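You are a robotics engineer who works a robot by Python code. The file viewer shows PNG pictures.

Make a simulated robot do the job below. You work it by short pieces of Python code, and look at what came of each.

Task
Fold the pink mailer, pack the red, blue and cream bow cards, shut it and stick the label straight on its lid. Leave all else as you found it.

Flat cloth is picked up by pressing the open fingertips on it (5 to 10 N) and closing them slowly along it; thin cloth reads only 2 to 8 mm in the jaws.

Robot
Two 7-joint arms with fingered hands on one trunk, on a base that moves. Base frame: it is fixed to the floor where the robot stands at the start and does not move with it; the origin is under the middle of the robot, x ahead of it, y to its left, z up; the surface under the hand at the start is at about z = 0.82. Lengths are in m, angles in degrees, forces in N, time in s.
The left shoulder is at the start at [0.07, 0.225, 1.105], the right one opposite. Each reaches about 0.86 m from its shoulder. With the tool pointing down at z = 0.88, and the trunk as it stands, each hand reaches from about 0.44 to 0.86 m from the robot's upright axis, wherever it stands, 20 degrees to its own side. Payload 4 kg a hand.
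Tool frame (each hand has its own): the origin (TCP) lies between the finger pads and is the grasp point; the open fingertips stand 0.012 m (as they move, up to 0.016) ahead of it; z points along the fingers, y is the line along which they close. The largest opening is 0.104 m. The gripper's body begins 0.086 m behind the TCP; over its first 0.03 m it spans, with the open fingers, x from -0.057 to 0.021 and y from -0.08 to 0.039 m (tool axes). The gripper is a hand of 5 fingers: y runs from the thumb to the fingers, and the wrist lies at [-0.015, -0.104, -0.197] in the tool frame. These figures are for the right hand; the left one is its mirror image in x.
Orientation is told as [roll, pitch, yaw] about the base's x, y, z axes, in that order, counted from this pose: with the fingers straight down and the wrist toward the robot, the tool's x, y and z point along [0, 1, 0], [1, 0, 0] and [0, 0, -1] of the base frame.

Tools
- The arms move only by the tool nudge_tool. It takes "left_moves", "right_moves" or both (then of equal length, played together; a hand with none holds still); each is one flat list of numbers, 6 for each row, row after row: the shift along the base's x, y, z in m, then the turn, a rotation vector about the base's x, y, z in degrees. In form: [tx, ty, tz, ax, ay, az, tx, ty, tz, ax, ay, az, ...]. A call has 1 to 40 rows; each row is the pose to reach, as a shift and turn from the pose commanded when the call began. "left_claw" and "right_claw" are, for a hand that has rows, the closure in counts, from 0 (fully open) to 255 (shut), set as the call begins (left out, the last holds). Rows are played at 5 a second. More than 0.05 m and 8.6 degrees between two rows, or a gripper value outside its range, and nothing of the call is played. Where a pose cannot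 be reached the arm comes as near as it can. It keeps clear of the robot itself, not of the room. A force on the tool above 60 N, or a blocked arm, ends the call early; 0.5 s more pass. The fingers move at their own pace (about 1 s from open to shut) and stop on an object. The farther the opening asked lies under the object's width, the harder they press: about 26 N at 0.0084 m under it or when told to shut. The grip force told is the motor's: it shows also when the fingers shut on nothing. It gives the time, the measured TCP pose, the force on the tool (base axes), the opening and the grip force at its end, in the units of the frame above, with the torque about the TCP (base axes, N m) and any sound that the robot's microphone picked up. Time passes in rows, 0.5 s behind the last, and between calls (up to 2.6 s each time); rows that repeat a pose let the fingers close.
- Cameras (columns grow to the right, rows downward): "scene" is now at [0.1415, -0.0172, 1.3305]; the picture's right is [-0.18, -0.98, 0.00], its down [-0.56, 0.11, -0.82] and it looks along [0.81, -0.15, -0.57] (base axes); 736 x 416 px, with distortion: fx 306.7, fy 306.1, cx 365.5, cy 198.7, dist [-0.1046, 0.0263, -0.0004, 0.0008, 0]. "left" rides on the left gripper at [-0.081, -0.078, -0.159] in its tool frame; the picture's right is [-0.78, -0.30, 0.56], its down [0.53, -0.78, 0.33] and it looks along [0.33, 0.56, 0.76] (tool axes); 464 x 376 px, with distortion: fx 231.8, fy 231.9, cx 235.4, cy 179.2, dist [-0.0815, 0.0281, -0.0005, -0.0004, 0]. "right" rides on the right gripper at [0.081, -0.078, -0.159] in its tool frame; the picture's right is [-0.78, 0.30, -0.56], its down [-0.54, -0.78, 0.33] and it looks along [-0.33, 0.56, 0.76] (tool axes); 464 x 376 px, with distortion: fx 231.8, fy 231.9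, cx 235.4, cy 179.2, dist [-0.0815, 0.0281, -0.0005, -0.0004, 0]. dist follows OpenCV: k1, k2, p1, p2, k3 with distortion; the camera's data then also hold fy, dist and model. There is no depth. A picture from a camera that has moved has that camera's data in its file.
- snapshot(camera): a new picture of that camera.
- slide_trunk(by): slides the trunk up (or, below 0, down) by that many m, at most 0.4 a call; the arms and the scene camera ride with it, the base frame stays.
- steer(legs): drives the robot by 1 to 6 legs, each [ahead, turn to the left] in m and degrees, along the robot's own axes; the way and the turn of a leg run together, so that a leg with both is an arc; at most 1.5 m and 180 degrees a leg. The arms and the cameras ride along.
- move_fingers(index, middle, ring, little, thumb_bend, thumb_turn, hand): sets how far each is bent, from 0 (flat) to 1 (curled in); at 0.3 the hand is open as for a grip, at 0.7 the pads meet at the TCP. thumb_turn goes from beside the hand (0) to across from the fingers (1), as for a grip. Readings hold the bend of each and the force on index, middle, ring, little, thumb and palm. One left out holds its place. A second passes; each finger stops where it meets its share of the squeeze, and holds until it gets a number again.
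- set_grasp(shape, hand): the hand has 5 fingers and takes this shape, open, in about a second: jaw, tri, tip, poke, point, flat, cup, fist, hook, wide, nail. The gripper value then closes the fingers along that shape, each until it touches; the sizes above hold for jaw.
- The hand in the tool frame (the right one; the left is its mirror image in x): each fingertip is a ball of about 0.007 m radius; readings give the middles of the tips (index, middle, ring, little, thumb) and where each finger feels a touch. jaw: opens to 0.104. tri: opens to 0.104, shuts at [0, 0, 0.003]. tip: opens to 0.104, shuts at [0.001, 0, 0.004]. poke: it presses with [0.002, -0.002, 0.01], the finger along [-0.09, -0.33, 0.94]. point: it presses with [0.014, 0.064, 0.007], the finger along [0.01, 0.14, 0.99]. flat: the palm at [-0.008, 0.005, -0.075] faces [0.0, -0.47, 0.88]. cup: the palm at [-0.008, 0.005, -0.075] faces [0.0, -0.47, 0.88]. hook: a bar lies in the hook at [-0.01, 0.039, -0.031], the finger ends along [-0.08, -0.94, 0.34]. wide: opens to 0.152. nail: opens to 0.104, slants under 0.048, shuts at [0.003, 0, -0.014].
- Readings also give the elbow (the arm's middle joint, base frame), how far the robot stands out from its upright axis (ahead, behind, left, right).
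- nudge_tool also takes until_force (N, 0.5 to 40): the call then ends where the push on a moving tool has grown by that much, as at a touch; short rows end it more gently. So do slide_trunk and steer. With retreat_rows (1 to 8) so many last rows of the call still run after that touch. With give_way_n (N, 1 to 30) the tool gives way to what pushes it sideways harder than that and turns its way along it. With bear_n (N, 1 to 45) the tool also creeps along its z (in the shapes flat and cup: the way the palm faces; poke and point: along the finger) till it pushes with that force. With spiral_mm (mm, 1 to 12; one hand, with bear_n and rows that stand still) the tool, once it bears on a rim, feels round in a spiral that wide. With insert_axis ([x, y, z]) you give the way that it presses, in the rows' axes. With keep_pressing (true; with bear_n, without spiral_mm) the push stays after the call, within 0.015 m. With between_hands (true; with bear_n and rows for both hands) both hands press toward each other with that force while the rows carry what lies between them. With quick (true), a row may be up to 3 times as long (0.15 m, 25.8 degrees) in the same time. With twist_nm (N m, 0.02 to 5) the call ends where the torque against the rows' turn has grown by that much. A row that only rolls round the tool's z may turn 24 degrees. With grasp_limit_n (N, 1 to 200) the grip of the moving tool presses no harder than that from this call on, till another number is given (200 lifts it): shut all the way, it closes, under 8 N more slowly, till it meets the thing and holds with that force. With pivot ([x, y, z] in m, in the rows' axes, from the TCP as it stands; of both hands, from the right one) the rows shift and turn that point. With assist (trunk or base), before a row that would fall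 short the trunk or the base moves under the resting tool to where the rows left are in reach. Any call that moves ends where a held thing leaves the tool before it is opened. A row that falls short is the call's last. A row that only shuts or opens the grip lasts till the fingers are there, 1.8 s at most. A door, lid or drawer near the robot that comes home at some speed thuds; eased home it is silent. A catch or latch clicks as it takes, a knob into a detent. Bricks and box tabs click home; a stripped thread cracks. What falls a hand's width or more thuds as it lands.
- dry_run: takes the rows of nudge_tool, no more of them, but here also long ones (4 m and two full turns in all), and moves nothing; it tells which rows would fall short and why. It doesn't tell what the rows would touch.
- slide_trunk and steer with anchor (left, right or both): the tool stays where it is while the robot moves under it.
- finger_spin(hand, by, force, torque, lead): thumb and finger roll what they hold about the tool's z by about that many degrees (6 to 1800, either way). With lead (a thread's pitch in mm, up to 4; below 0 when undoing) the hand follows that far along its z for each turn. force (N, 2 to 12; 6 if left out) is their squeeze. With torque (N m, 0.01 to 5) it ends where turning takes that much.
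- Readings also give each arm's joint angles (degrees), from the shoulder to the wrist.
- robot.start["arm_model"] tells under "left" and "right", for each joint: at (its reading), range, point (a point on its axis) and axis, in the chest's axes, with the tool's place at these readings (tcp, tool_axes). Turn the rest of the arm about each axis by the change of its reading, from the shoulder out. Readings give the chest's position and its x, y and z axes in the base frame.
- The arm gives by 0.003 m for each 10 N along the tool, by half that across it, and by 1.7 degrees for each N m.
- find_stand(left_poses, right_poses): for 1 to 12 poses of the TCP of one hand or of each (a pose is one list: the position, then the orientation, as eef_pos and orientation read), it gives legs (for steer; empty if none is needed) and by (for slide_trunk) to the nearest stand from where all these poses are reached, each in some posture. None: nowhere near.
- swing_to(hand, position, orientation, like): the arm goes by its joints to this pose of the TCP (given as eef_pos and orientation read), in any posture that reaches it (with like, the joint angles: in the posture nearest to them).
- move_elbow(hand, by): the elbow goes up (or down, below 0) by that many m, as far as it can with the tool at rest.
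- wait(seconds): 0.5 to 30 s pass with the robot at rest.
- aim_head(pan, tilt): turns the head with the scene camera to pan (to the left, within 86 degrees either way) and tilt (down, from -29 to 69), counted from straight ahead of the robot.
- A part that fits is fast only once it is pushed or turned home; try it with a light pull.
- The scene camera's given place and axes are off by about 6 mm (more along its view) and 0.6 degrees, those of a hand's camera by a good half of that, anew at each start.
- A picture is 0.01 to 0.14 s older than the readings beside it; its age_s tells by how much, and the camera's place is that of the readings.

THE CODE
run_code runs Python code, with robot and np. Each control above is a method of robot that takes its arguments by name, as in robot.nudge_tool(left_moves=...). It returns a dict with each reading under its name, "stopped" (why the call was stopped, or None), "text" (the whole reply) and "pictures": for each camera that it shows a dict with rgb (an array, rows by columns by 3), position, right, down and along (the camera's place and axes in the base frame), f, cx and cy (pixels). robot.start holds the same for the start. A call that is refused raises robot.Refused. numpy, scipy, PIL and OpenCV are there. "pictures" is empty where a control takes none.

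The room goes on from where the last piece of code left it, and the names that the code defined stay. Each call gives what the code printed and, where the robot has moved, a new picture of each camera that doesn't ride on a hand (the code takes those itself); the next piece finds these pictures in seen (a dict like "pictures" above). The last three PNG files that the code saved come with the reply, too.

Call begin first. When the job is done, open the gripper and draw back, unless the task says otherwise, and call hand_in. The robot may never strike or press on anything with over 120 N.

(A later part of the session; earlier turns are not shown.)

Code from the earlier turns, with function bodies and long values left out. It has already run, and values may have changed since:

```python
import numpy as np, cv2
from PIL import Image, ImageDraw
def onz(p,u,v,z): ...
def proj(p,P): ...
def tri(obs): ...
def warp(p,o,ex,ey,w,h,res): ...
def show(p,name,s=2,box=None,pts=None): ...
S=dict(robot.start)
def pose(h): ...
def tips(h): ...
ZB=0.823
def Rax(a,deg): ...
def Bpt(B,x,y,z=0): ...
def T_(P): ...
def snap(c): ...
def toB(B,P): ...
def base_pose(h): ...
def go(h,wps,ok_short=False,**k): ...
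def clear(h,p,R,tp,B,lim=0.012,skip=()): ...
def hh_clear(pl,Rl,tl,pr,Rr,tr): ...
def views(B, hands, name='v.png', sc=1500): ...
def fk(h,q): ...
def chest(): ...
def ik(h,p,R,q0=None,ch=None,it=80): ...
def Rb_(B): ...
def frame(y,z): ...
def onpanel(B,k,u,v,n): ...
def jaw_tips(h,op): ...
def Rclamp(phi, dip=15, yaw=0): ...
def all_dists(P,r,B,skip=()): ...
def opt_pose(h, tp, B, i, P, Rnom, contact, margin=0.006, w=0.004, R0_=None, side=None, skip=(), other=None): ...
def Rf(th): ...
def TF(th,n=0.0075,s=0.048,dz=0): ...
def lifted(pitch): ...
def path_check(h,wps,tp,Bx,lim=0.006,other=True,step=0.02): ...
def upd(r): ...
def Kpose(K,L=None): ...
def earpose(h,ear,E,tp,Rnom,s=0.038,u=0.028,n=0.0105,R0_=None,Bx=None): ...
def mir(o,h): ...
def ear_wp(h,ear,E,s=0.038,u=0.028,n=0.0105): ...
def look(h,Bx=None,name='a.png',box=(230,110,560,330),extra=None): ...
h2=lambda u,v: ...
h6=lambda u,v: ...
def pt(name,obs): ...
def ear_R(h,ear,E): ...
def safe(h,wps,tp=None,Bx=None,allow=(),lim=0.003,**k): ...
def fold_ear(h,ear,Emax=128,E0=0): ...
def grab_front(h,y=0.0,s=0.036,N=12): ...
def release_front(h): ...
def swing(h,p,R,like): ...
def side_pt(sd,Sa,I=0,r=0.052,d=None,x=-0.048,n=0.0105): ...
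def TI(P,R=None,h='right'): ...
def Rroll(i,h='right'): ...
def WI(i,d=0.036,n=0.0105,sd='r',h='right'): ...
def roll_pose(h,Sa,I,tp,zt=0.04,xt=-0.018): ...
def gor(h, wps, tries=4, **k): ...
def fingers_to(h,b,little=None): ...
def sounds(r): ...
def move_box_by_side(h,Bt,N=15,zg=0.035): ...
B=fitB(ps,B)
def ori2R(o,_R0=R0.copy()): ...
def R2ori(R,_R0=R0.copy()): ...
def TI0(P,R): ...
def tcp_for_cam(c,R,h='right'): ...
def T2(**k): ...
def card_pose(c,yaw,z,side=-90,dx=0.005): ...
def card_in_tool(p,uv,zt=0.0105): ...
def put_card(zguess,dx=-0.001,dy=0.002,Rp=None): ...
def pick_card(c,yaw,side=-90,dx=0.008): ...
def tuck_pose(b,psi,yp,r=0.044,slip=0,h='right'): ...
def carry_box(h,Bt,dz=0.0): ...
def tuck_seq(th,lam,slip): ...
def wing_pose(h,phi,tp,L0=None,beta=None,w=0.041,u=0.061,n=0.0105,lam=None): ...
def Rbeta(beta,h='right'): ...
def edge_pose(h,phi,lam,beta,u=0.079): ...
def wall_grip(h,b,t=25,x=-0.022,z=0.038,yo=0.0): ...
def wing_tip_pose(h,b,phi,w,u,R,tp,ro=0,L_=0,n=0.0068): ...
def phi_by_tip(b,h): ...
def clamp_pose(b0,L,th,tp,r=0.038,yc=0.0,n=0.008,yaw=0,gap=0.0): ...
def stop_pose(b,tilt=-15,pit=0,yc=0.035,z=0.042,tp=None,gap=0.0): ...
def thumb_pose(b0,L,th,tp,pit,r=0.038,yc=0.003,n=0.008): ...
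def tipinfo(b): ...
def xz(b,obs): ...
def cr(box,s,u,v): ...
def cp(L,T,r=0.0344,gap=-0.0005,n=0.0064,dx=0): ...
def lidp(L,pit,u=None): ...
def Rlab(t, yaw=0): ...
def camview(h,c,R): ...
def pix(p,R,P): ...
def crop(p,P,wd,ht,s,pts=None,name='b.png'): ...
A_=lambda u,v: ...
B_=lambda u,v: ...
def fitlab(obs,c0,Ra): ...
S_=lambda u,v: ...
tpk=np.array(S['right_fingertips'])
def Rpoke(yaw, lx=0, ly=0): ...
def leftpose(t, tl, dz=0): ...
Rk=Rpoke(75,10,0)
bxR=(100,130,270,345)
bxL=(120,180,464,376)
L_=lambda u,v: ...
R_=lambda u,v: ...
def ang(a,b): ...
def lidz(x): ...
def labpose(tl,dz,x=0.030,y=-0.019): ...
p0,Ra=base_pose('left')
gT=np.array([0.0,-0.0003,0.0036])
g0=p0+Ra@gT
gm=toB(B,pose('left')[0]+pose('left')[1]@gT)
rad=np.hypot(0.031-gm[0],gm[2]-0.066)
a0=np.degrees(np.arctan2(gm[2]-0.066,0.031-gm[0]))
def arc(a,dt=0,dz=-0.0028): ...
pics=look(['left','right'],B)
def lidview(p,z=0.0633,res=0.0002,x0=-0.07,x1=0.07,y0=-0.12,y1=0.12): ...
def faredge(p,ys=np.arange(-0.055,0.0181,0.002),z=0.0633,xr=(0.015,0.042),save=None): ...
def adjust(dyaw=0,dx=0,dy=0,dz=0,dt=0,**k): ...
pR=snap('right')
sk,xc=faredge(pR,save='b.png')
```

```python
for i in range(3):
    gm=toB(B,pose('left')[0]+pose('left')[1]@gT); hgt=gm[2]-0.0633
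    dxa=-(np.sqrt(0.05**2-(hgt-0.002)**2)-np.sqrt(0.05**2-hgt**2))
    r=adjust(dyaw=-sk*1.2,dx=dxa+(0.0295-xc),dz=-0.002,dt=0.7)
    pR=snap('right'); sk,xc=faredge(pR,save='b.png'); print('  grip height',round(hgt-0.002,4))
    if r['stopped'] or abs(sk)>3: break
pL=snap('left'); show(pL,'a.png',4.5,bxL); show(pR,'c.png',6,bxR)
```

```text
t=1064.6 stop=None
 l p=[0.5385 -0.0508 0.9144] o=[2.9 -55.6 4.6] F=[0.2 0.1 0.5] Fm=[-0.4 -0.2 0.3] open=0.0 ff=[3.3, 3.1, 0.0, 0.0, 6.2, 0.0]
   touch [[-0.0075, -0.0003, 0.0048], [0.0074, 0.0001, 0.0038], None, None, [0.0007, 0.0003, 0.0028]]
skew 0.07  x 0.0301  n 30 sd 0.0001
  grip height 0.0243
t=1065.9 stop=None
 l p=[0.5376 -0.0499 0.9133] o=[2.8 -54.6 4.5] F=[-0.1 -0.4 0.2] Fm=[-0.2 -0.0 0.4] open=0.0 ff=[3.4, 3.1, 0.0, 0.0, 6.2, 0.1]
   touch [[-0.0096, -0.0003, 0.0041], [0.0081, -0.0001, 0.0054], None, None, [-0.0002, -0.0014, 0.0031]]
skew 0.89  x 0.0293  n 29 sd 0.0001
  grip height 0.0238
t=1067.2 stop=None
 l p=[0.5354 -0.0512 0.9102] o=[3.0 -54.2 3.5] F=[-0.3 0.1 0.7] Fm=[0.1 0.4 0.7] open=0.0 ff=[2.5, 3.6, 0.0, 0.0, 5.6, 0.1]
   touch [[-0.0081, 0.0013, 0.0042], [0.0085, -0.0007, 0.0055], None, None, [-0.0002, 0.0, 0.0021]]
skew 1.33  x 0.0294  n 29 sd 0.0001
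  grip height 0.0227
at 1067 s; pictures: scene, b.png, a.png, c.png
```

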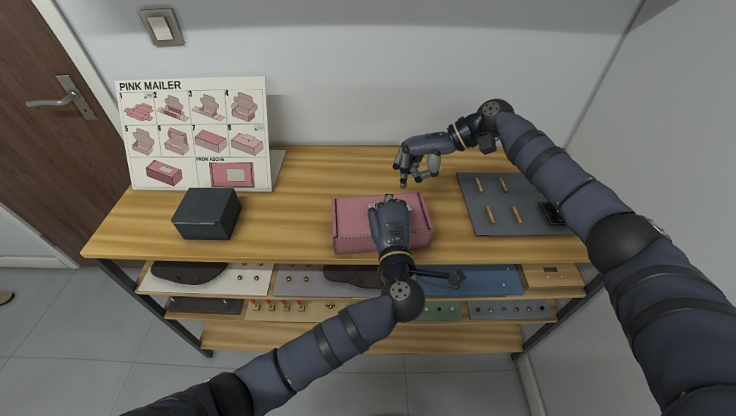

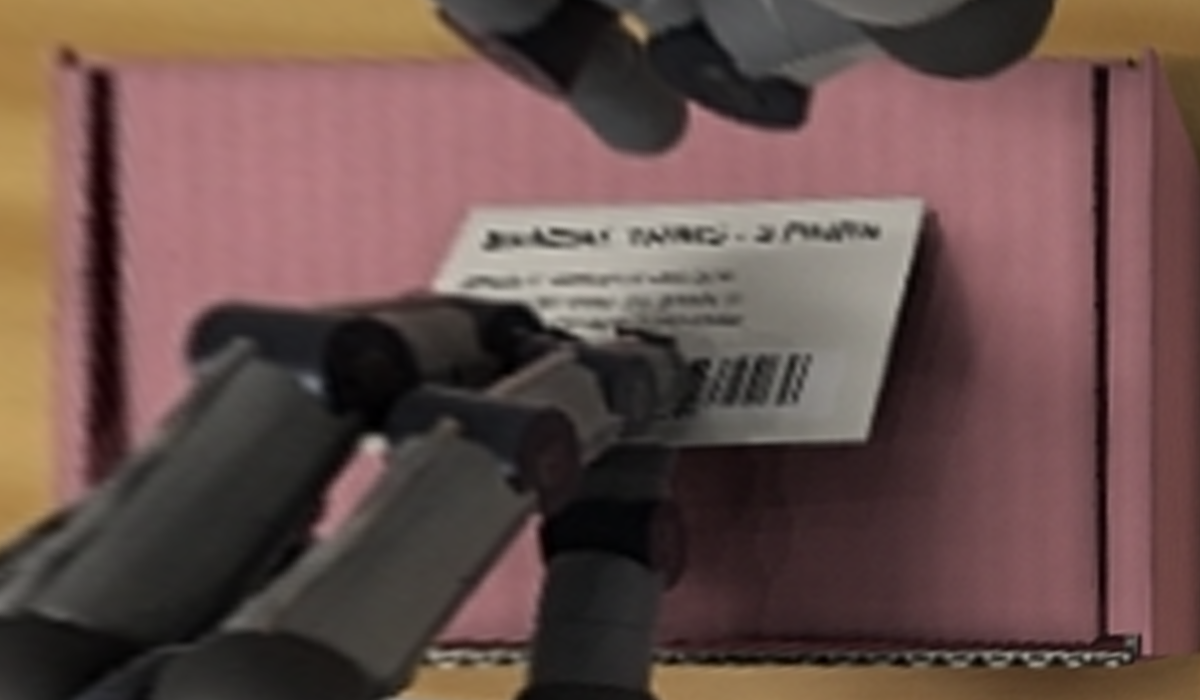

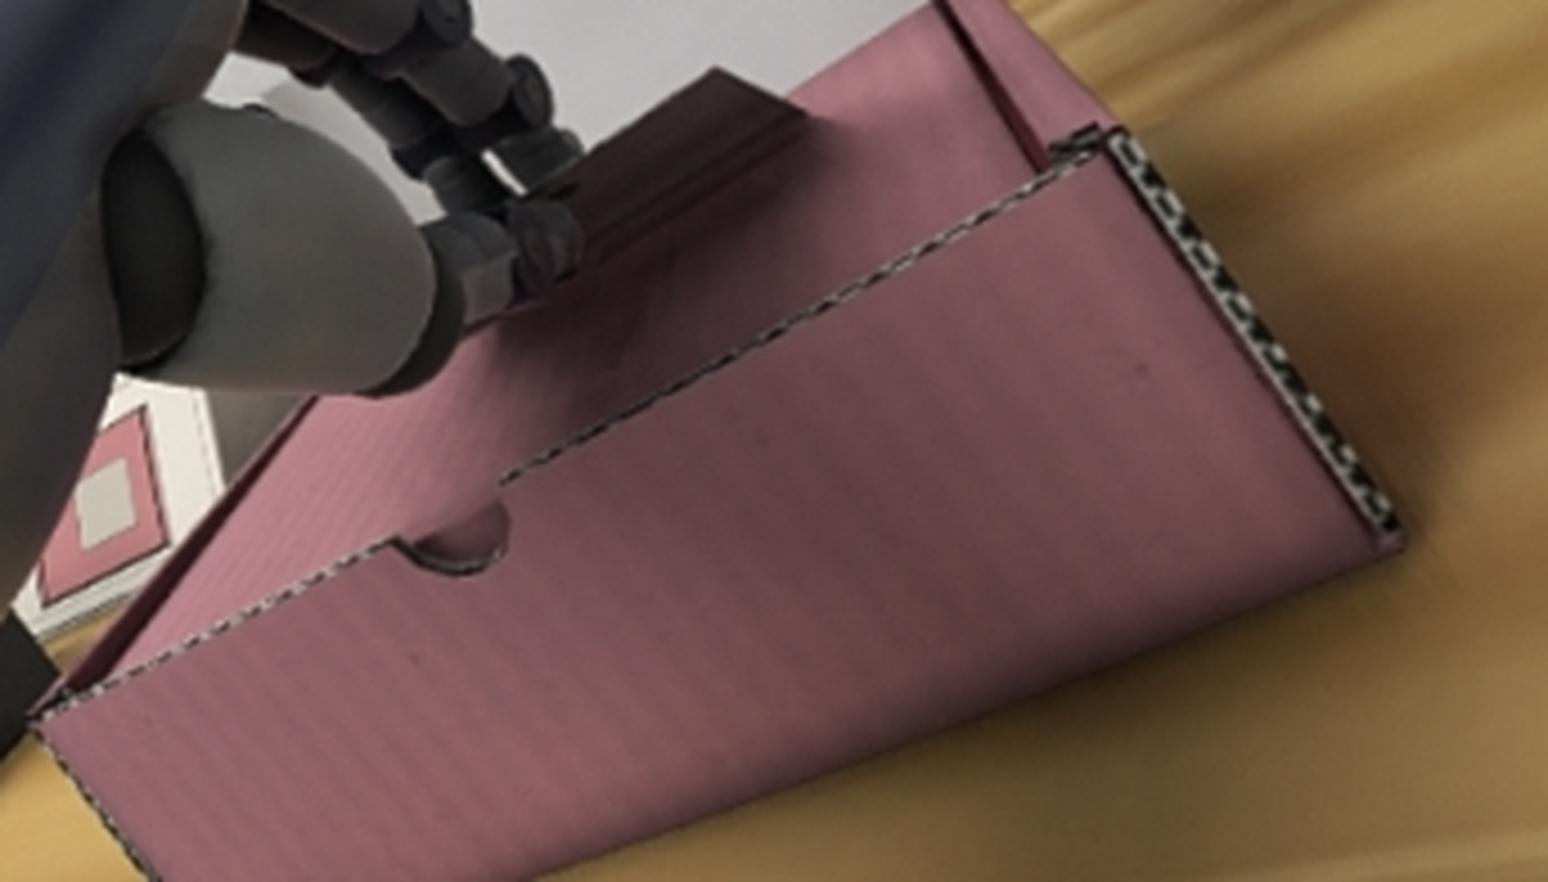

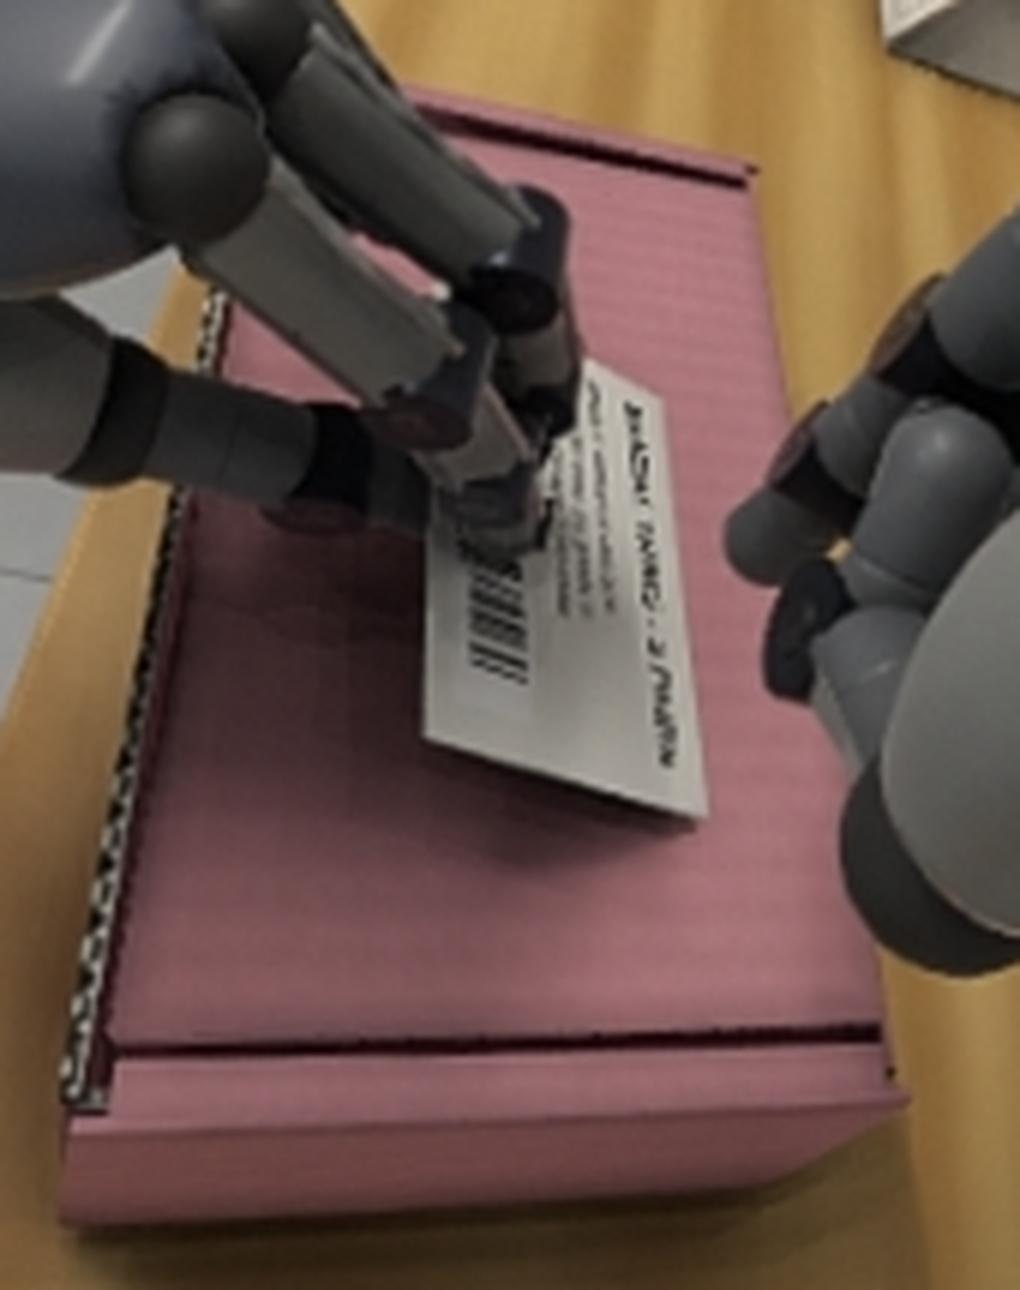

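```python
r=adjust(dyaw=-1.6,dx=-0.0008,dz=-0.0015)
pR=snap('right'); sk,xc=faredge(pR)
for i in range(3):
    if abs(sk)<0.35 and abs(xc-0.0295)<0.0008: break
    r=adjust(dyaw=-sk*1.2,dx=0.0295-xc)
    pR=snap('right'); sk,xc=faredge(pR)
Image.fromarray(lidview(pR)).save('b.png')
pL=snap('left'); show(pL,'a.png',4.5,bxL); show(pR,'c.png',6,bxR)
print([toB(B,t).round(4) for t in tips('left')[[0,1,4]]], clear('left',*pose('left'),S['left_fingertips'],B,0.02))
```

```text
t=1068.3 stop=None
 l p=[0.5351 -0.0501 0.9095] o=[3.0 -53.9 2.1] F=[-0.1 0.6 -0.1] Fm=[-0.3 0.1 0.4] open=0.0 ff=[2.7, 3.4, 0.0, 0.1, 5.6, 0.1]
   touch [[-0.0082, 0.0006, 0.0053], [0.0071, -0.0008, 0.0056], None, None, [-0.0002, -0.0008, 0.0023]]
skew 1.10  x 0.0303  n 29 sd 0.0001
t=1069.4 stop=None
 l p=[0.5340 -0.0516 0.9085] o=[3.0 -54.0 0.2] F=[-1.3 0.0 1.8] Fm=[-0.2 -0.1 0.4] open=0.0 ff=[2.8, 3.4, 0.1, 0.0, 5.9, 0.0]
   touch [[-0.0097, 0.0005, 0.0047], [0.0076, -0.0003, 0.0044], None, None, [0.0005, -0.0009, 0.0019]]
skew 0.43  x 0.0290  n 29 sd 0.0001
t=1070.4 stop=None
 l p=[0.5344 -0.0512 0.9083] o=[3.2 -54.1 -0.2] F=[-0.7 0.2 0.6] Fm=[0.2 0.0 0.5] open=0.0 ff=[2.7, 3.6, 0.0, 0.0, 5.9, 0.0]
   touch [[-0.0081, 0.0003, 0.0039], [0.0082, -0.0006, 0.0053], None, None, [-0.0005, -0.0007, 0.0025]]
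skew -0.42  x 0.0295  n 29 sd 0.0001
t=1071.2 stop=None
 l p=[0.5342 -0.0511 0.9083] o=[3.2 -54.2 0.4] F=[0.9 -0.6 0.6] Fm=[-0.1 0.5 0.4] open=0.0 ff=[2.6, 3.6, 0.0, 0.0, 5.9, 0.0]
   touch [[-0.0078, 0.001, 0.0058], [0.008, -0.0004, 0.0052], None, None, [-0.0003, -0.0002, 0.0022]]
skew -0.60  x 0.0294  n 30 sd 0.0001
[array([-0.0117, -0.0287,  0.0879]), array([-0.0115, -0.0123,  0.0873]), array([-0.0195, -0.0193,  0.0789])] {'F': ('thumb', 10), 'L': ('thumb', 7), 'T': ('thumb', 12)}
at 1071 s; pictures: scene, b.png, a.png, c.png
```

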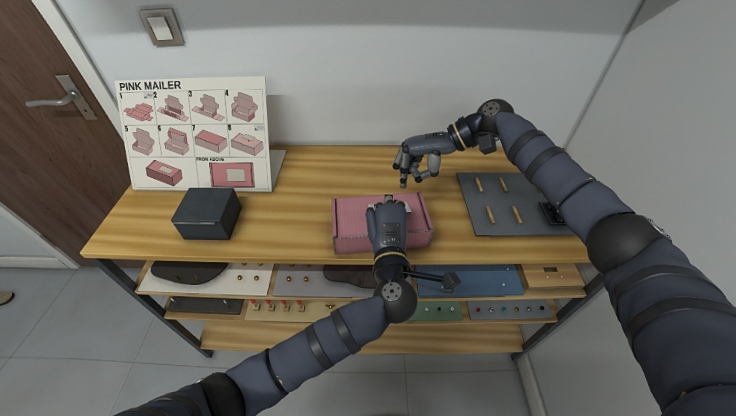

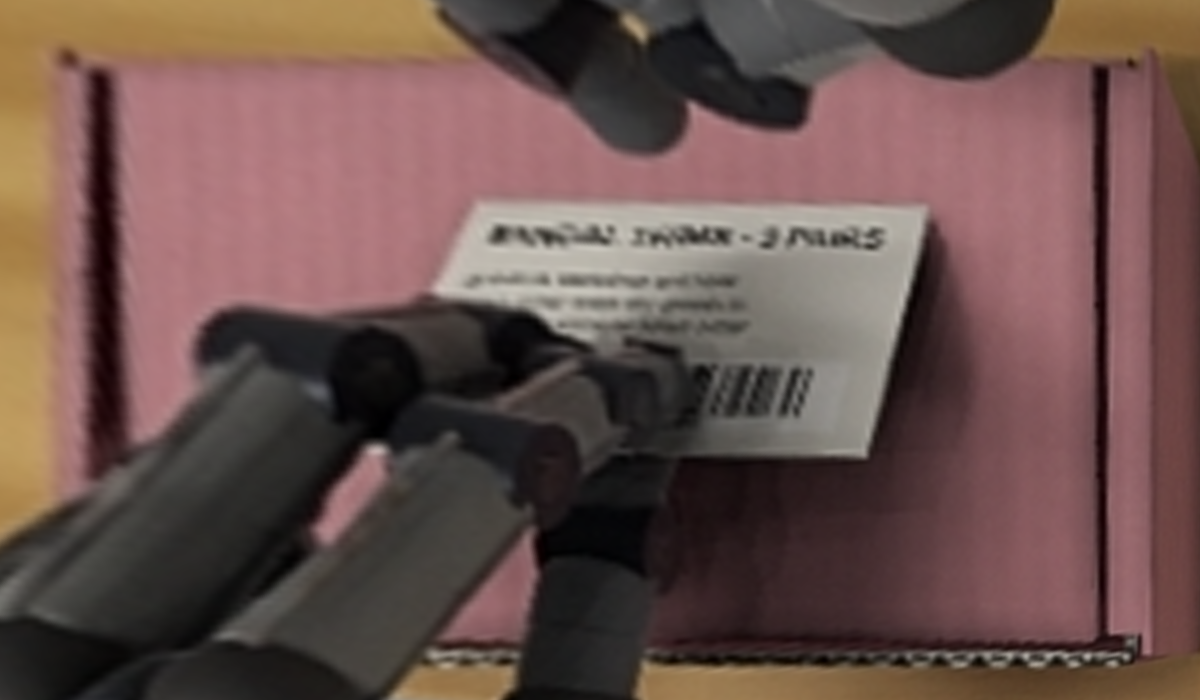

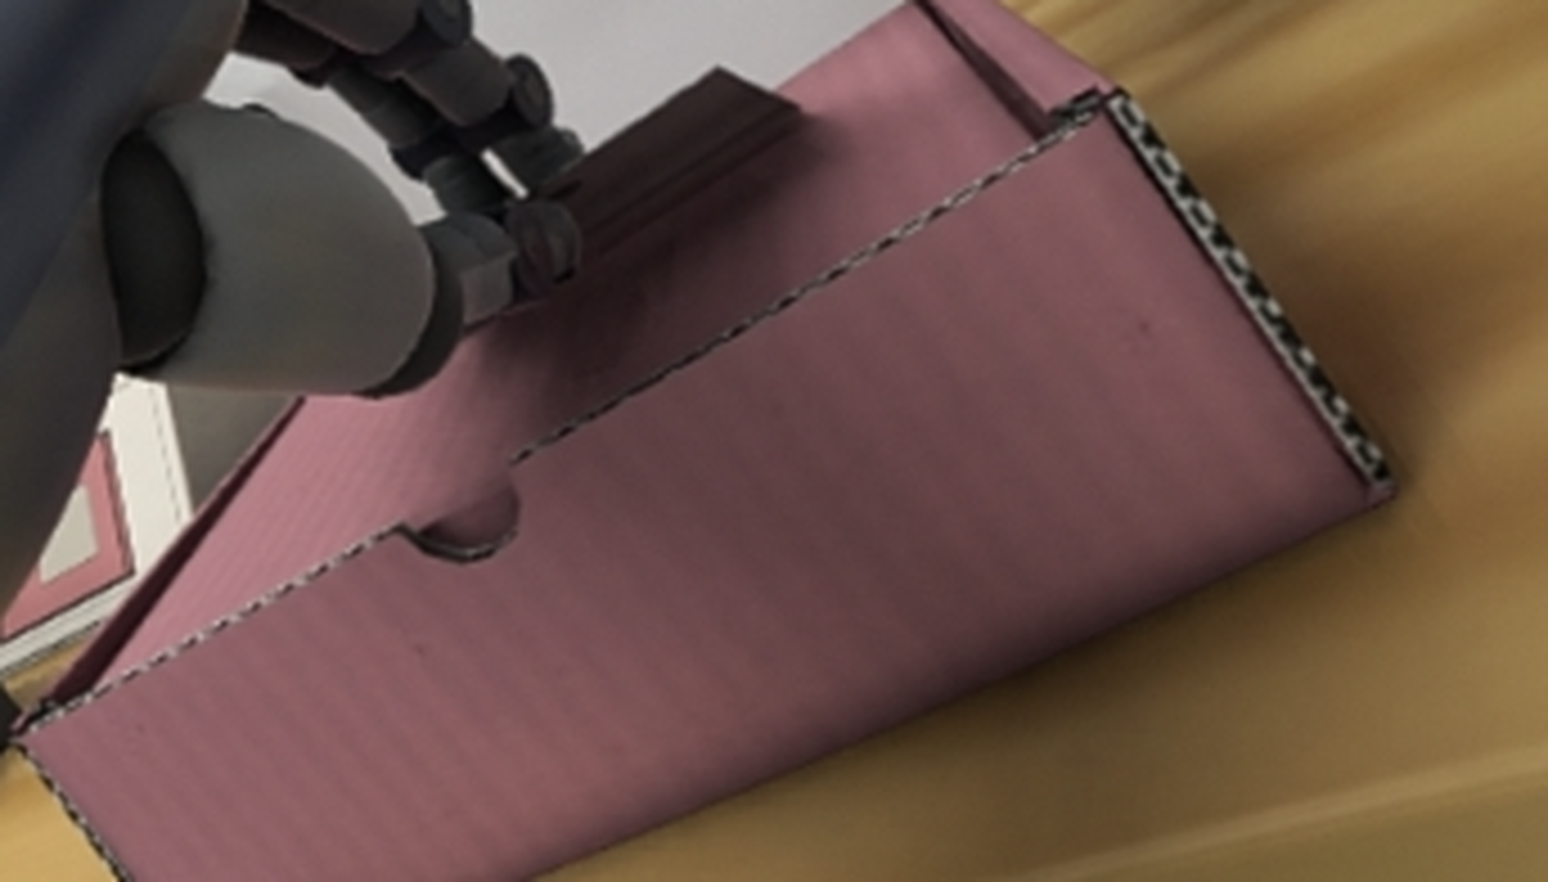

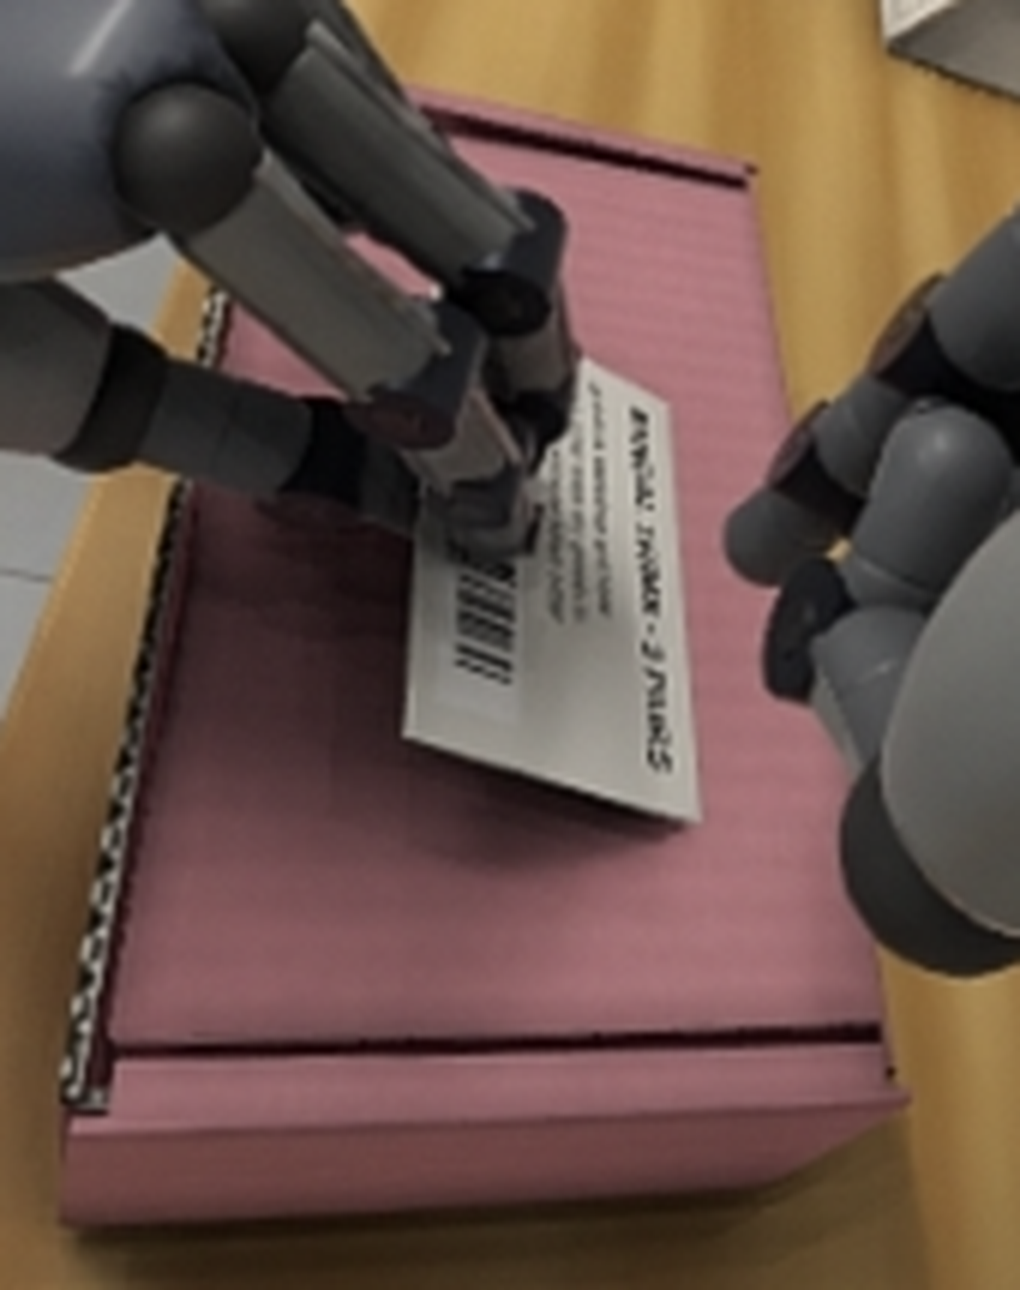

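```python
L_=lambda u,v:(pL,*cr(bxL,4.5,u,v)); R_=lambda u,v:(pR,*cr(bxR,6,u,v))
for n,o in [('nearR',[L_(717,67),R_(403,738)]),('farR',[L_(802,108),R_(701,823)])]:
    X,e=tri(o); print(n,toB(B,X).round(4),np.round(e,1))
r=adjust(dyaw=0.8)
pR=snap('right'); sk,xc=faredge(pR)
# pin: contact 11 mm from the far edge
tl=np.radians(23); s=0.011
ctr=np.array([0.0295-s*np.cos(tl)+0.007*np.sin(tl),-0.020,0.0633+s*np.sin(tl)+0.007*np.cos(tl)]); print(ctr)
Pk=Bpt(B,*ctr)-Rk@tpk[0]
wr=[(Pk+[0.004,0,0.03],Rk),(Pk+[0,0,0.007],Rk)]
print(path_check('right',wr,tpk,B,0.01),hh_clear(*pose('left'),S['left_fingertips'],Pk,Rk,tpk))
r=go('right',wr,step=0.006,hold=3)
print(toB(B,tips('right')[0]).round(4))
pL=snap('left'); pR=snap('right'); show(pL,'a.png',4.5,(120,130,464,326)); show(pR,'c.png',6,(130,110,300,300))
```

```text
nearR [-0.0258 -0.0654  0.0883] [0. 0.]
farR [ 0.0292 -0.0657  0.0623] [0.4 0.4]
t=1072.1 stop=None
 l p=[0.5343 -0.0513 0.9083] o=[3.1 -54.2 0.9] F=[-0.6 -0.0 0.8] Fm=[-0.3 0.4 0.3] open=0.0 ff=[2.6, 3.5, 0.0, 0.0, 5.8, 0.0]
   touch [[-0.0083, 0.0015, 0.0054], [0.0081, -0.0003, 0.0055], None, None, [-0.0002, -0.001, 0.0023]]
skew -0.44  x 0.0295  n 30 sd 0.0001
[ 0.02210956 -0.02        0.07404158]
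{'L': ('index_tip', 9, 3)} ('middle_tip', 'index', 21)
t=1074.8 stop=None
 r p=[0.5761 -0.0533 0.9077] o=[15.3 -15.8 75.5] F=[0.9 0.5 -0.2] Fm=[0.2 0.1 -0.2] open=0.0 ff=[0.1, 0.1, 0.0, 0.0, 0.0, 0.1]
[ 0.0216 -0.0241  0.0822]
at 1075 s; pictures: scene, a.png, c.png
```

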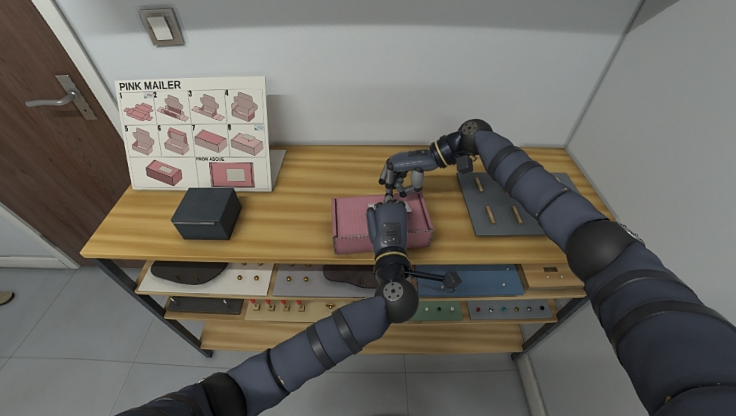

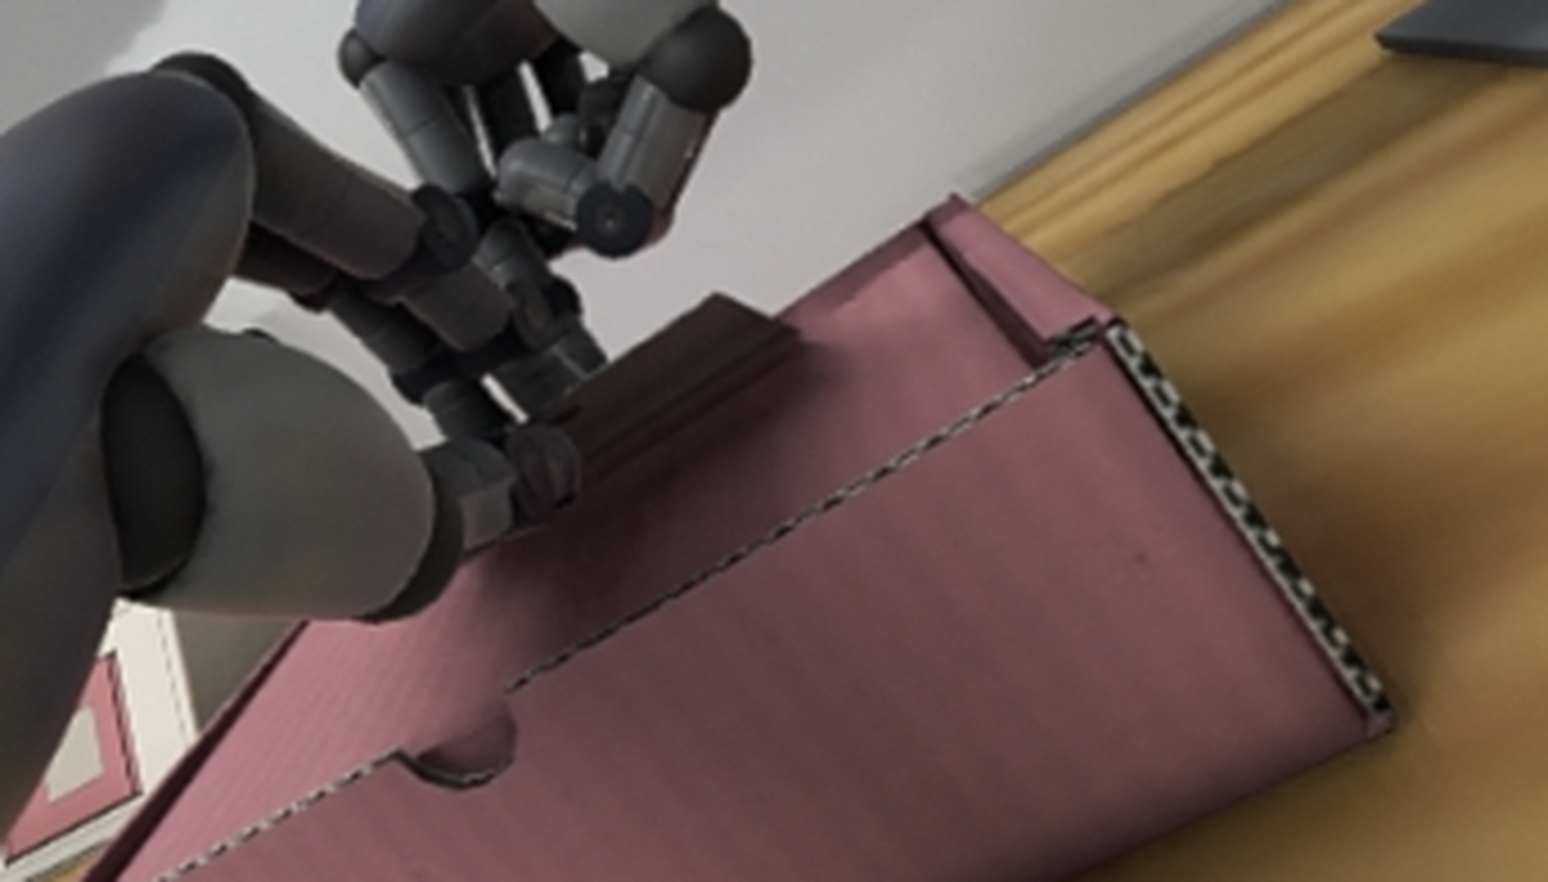

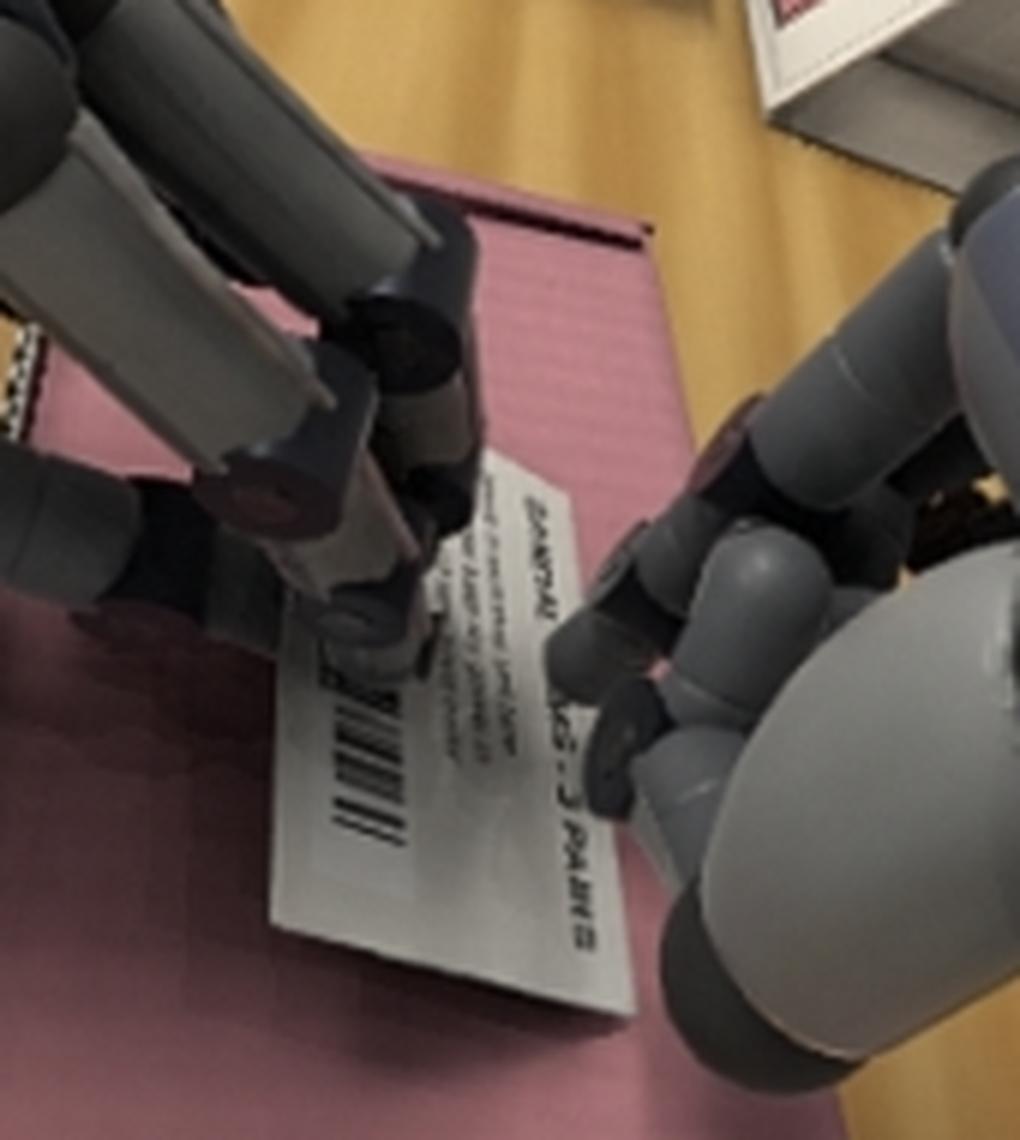

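```python
tpk=np.array(S['right_fingertips']); cur=toB(B,tips('right')[0]); p,R=base_pose('right')
p=p+Rb_(B)@np.array([0.0215-cur[0],-0.0205-cur[1],0])
for dz in (0.004,0.006,0.007,0.008,0.009,0.010,0.011,0.012):
    r=go('right',[(p-[0,0,dz],R)],step=0.001,hold=3,quiet=True)
    print(dz,toB(B,tips('right')[0]).round(4),S['right_finger forces'][0],S['right_mean force'],S['left_finger forces'])
    if S['right_finger forces'][0]>1.2 or r['stopped']: break
pR=snap('right'); show(pR,'c.png',6,(130,110,300,300)); Image.fromarray(lidview(pR)).save('b.png')
```

```text
0.004 [ 0.0218 -0.0199  0.0778] 0.0 [0.16, 0.0, -0.25] [3.2, 3.2, 0.1, 0.0, 6.1, 0.0]
0.006 [ 0.0208 -0.0201  0.076 ] 0.1 [-0.27, 0.05, -0.04] [3.0, 3.5, 0.0, 0.1, 6.1, 0.0]
0.007 [ 0.0211 -0.0205  0.0754] 0.0 [0.27, 0.11, 0.19] [3.0, 3.4, 0.1, 0.1, 6.1, 0.0]
0.008 [ 0.0211 -0.021   0.074 ] 0.1 [-0.16, -0.24, 0.45] [2.9, 3.5, 0.1, 0.0, 6.2, 0.1]
0.009 [ 0.0198 -0.0237  0.0751] 0.4 [0.29, 0.17, 0.19] [3.0, 3.4, 0.0, 0.1, 6.1, 0.0]
0.01 [ 0.0212 -0.0226  0.0722] 2.7 [0.53, -0.71, 1.9] [2.8, 3.2, 0.0, 0.0, 6.2, 0.1]
at 1082 s; pictures: scene, c.png, b.png
```

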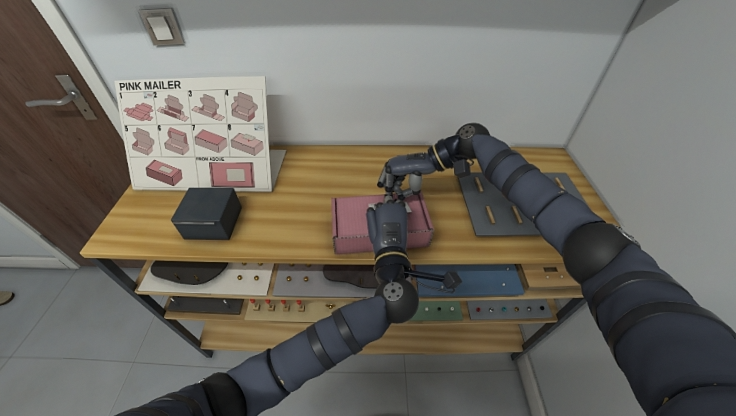

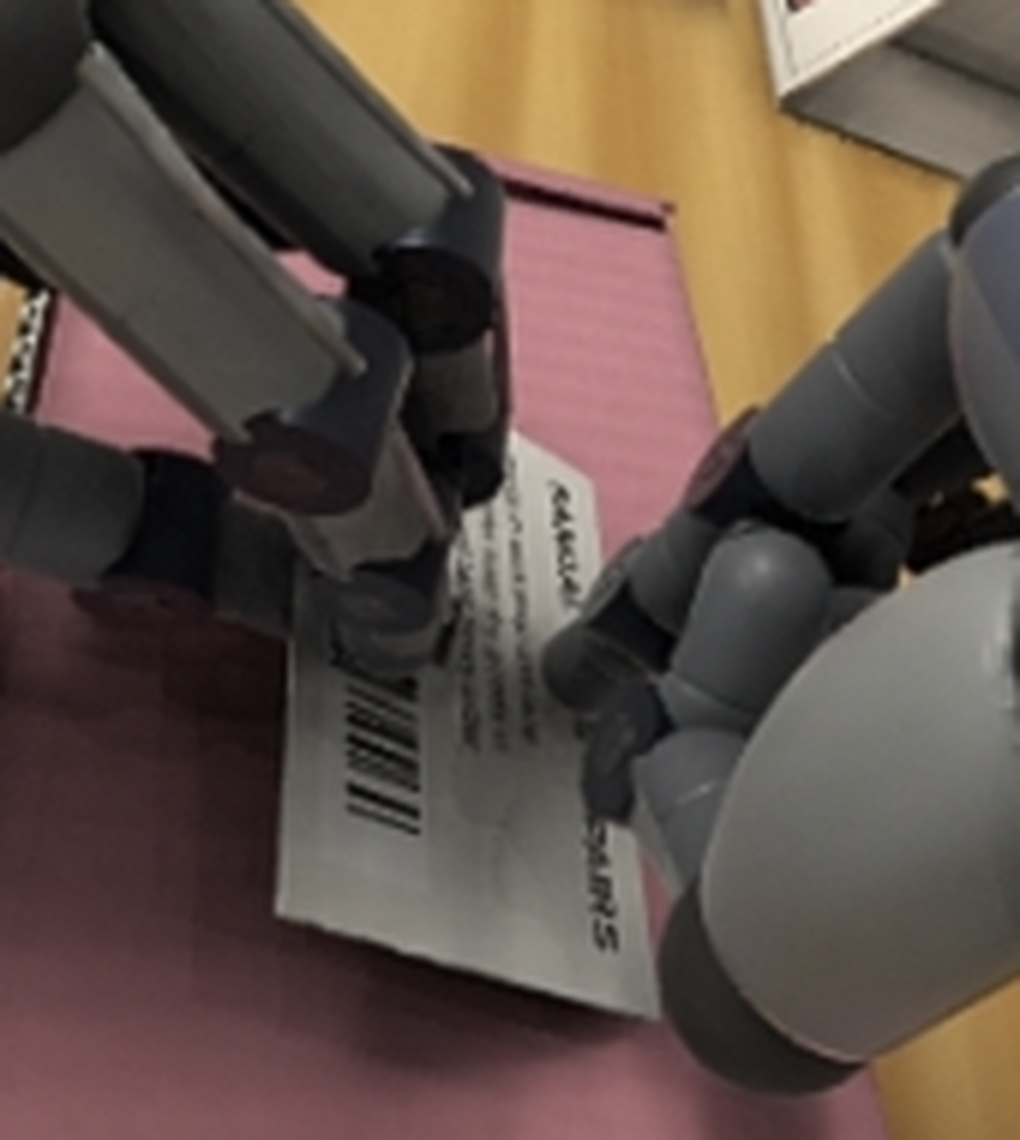

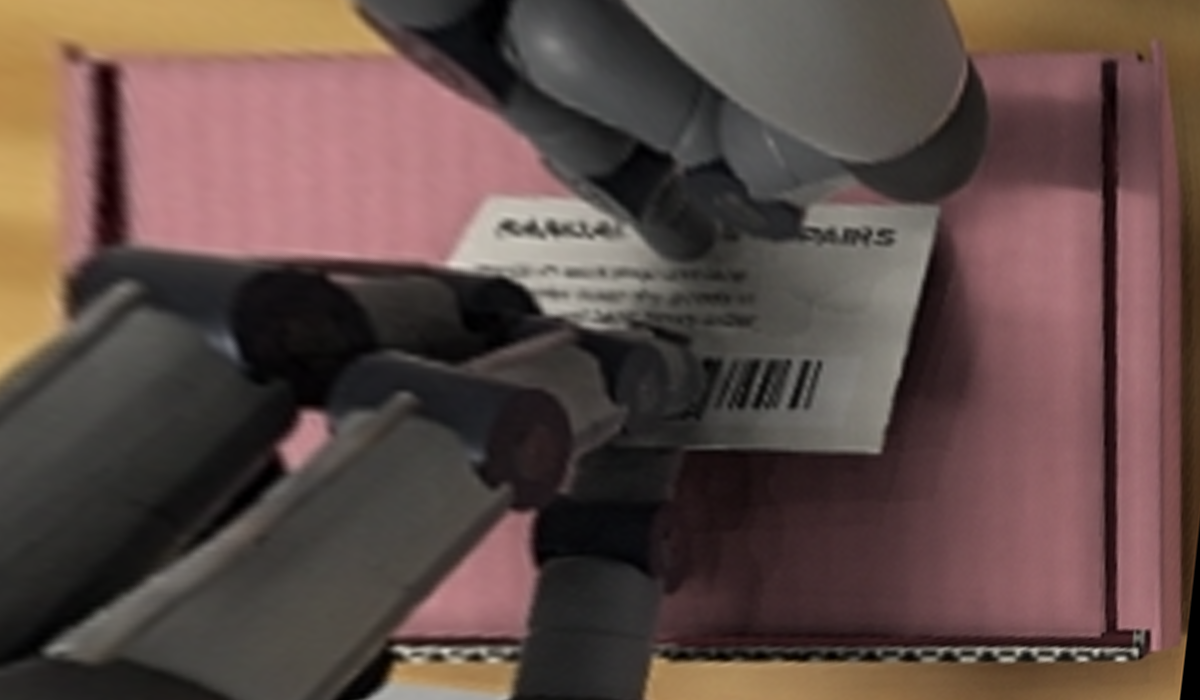

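```python
def backedge(p,ys,z=0.064):
    xs=np.arange(0.048,0.066,0.0001); out=[]
    for y in ys:
        P=np.array([Bpt(B,x,y,z) for x in xs]); q=proj(p,P).astype(np.float32)
        c=cv2.remap(np.ascontiguousarray(p['rgb']),q[None,:,0],q[None,:,1],cv2.INTER_LINEAR)[0].astype(float)
        s=(c[:,1]-c[:,2])/(c[:,0]+1); hi=np.median(s[-25:]); lo=np.median(s[:25])
        if hi<0.2 or lo>0.05: continue
        out.append((y,xs[np.where(s<(hi+lo)/2)[0].max()]))
    out=np.array(out); f=np.polyfit(out[:,0],out[:,1],1); e=out[:,1]-np.polyval(f,out[:,0])
    return -np.degrees(np.arctan(f[0])),np.polyval(f,-0.019),len(out),e.std()
ysF=np.r_[np.arange(-0.064,-0.046,0.001),np.arange(0.010,0.0205,0.001)]; ysB=np.r_[np.arange(-0.096,-0.082,0.001),np.arange(0.045,0.09,0.003)]
def rel(p):
    sk,xc=faredge(p,ysF,xr=(0.0255,0.0335)); b=backedge(p,ysB); print('   back',np.round(b,4),' => rel skew %.2f, gap %.4f'%(sk-b[0],b[1]-xc)); return sk-b[0],b[1]-xc
try: sk,gap=rel(pR)
except Exception as e: print(e); sk=-1.3
r=adjust(dyaw=-sk,dy=0.05*np.radians(sk))
print(S['right_finger forces'])
pR=snap('right'); sk,gap=rel(pR); Image.fromarray(lidview(pR)).save('b.png')
```

```text
skew 2.43  x 0.0321  n 15 sd 0.0002
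   back [2.815e-01 5.890e-02 2.900e+01 1.000e-04]  => rel skew 2.15, gap 0.0268
t=1083.5 stop=None
 l p=[0.5320 -0.0486 0.9083] o=[2.7 -53.9 -0.6] F=[-0.8 -0.3 -0.2] Fm=[-0.3 -0.4 -0.0] open=0.0 ff=[2.7, 3.3, 0.0, 0.0, 6.3, 0.0]
   touch [[-0.0092, 0.0004, 0.0047], [0.0091, 0.0004, 0.0041], None, None, [0.0004, -0.0014, 0.0015]]
[3.2, 0.1, 0.0, 0.0, 0.0, 0.0]
skew 2.26  x 0.0322  n 14 sd 0.0001
   back [2.614e-01 5.890e-02 2.800e+01 2.000e-04]  => rel skew 1.99, gap 0.0267
at 1084 s; pictures: scene, b.png
```

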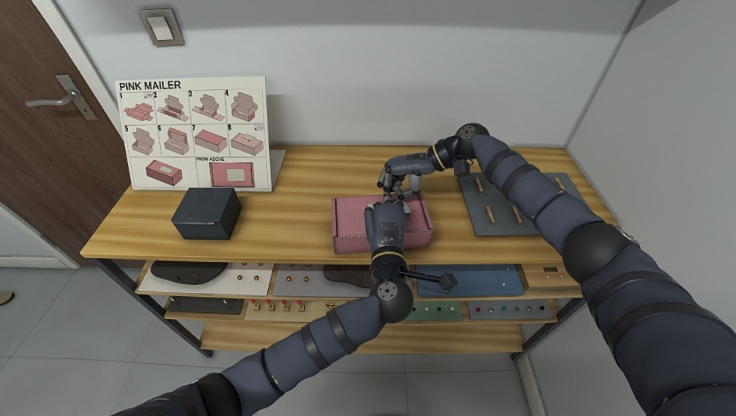

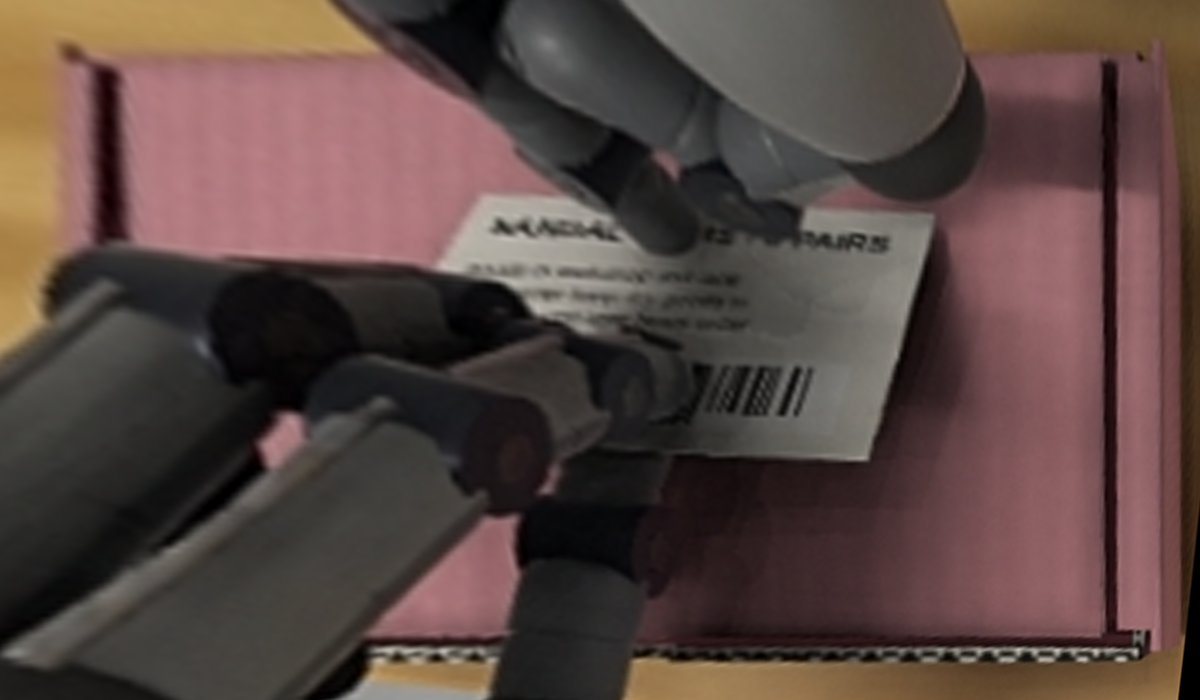

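```python
def faredge2(p,ys,z=0.0633):
    xs=np.arange(0.024,0.036,0.0001); out=[]
    for y in ys:
        P=np.array([Bpt(B,x,y,z) for x in xs]); q=proj(p,P).astype(np.float32)
        c=cv2.remap(np.ascontiguousarray(p['rgb']),q[None,:,0],q[None,:,1],cv2.INTER_LINEAR)[0].astype(float)
        s=(c[:,0]-c[:,1])/(c[:,0]+1)
        if s.max()<0.2 or s[:10].mean()>0.1 or c[:30,1].max()<100: continue
        i=np.argmax(s>0.14); out.append((y,xs[i]))
    out=np.array(out); f=np.polyfit(out[:,0],out[:,1],1); e=out[:,1]-np.polyval(f,out[:,0])
    print('   n',(out[:,0]<-0.02).sum(),(out[:,0]>-0.02).sum(),'sd',e.std().round(5)); return -np.degrees(np.arctan(f[0])),np.polyval(f,-0.019)
def rel(p):
    sk,xc=faredge2(p,ysF); b=backedge(p,ysB); print('   => rel skew %.2f, gap %.4f'%(sk-b[0],b[1]-xc)); return sk-b[0],b[1]-xc
sk,gap=rel(pR)
if sk<0:
    r=adjust(dyaw=-sk*1.15,dy=0.05*np.radians(sk))
    print(S['right_finger forces'])
    pR=snap('right'); sk,gap=rel(pR)
Image.fromarray(lidview(pR)).save('b.png')
```

```text
n 18 11 sd 8e-05
   => rel skew -2.71, gap 0.0295
t=1085.2 stop=None
 l p=[0.5339 -0.0513 0.9076] o=[2.6 -53.9 2.6] F=[-1.3 0.5 0.3] Fm=[-1.8 -0.1 -0.1] open=0.0 ff=[2.7, 3.3, 0.1, 0.0, 6.4, 0.0]
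   touch [[-0.0098, 0.0004, 0.0041], [0.009, -0.0001, 0.0051], None, None, [-0.0001, -0.001, 0.0021]]
[3.3, 0.0, 0.0, 0.0, 0.1, 0.1]
   n 18 11 sd 0.00011
   => rel skew -1.22, gap 0.0297
at 1085 s; pictures: scene, b.png
```

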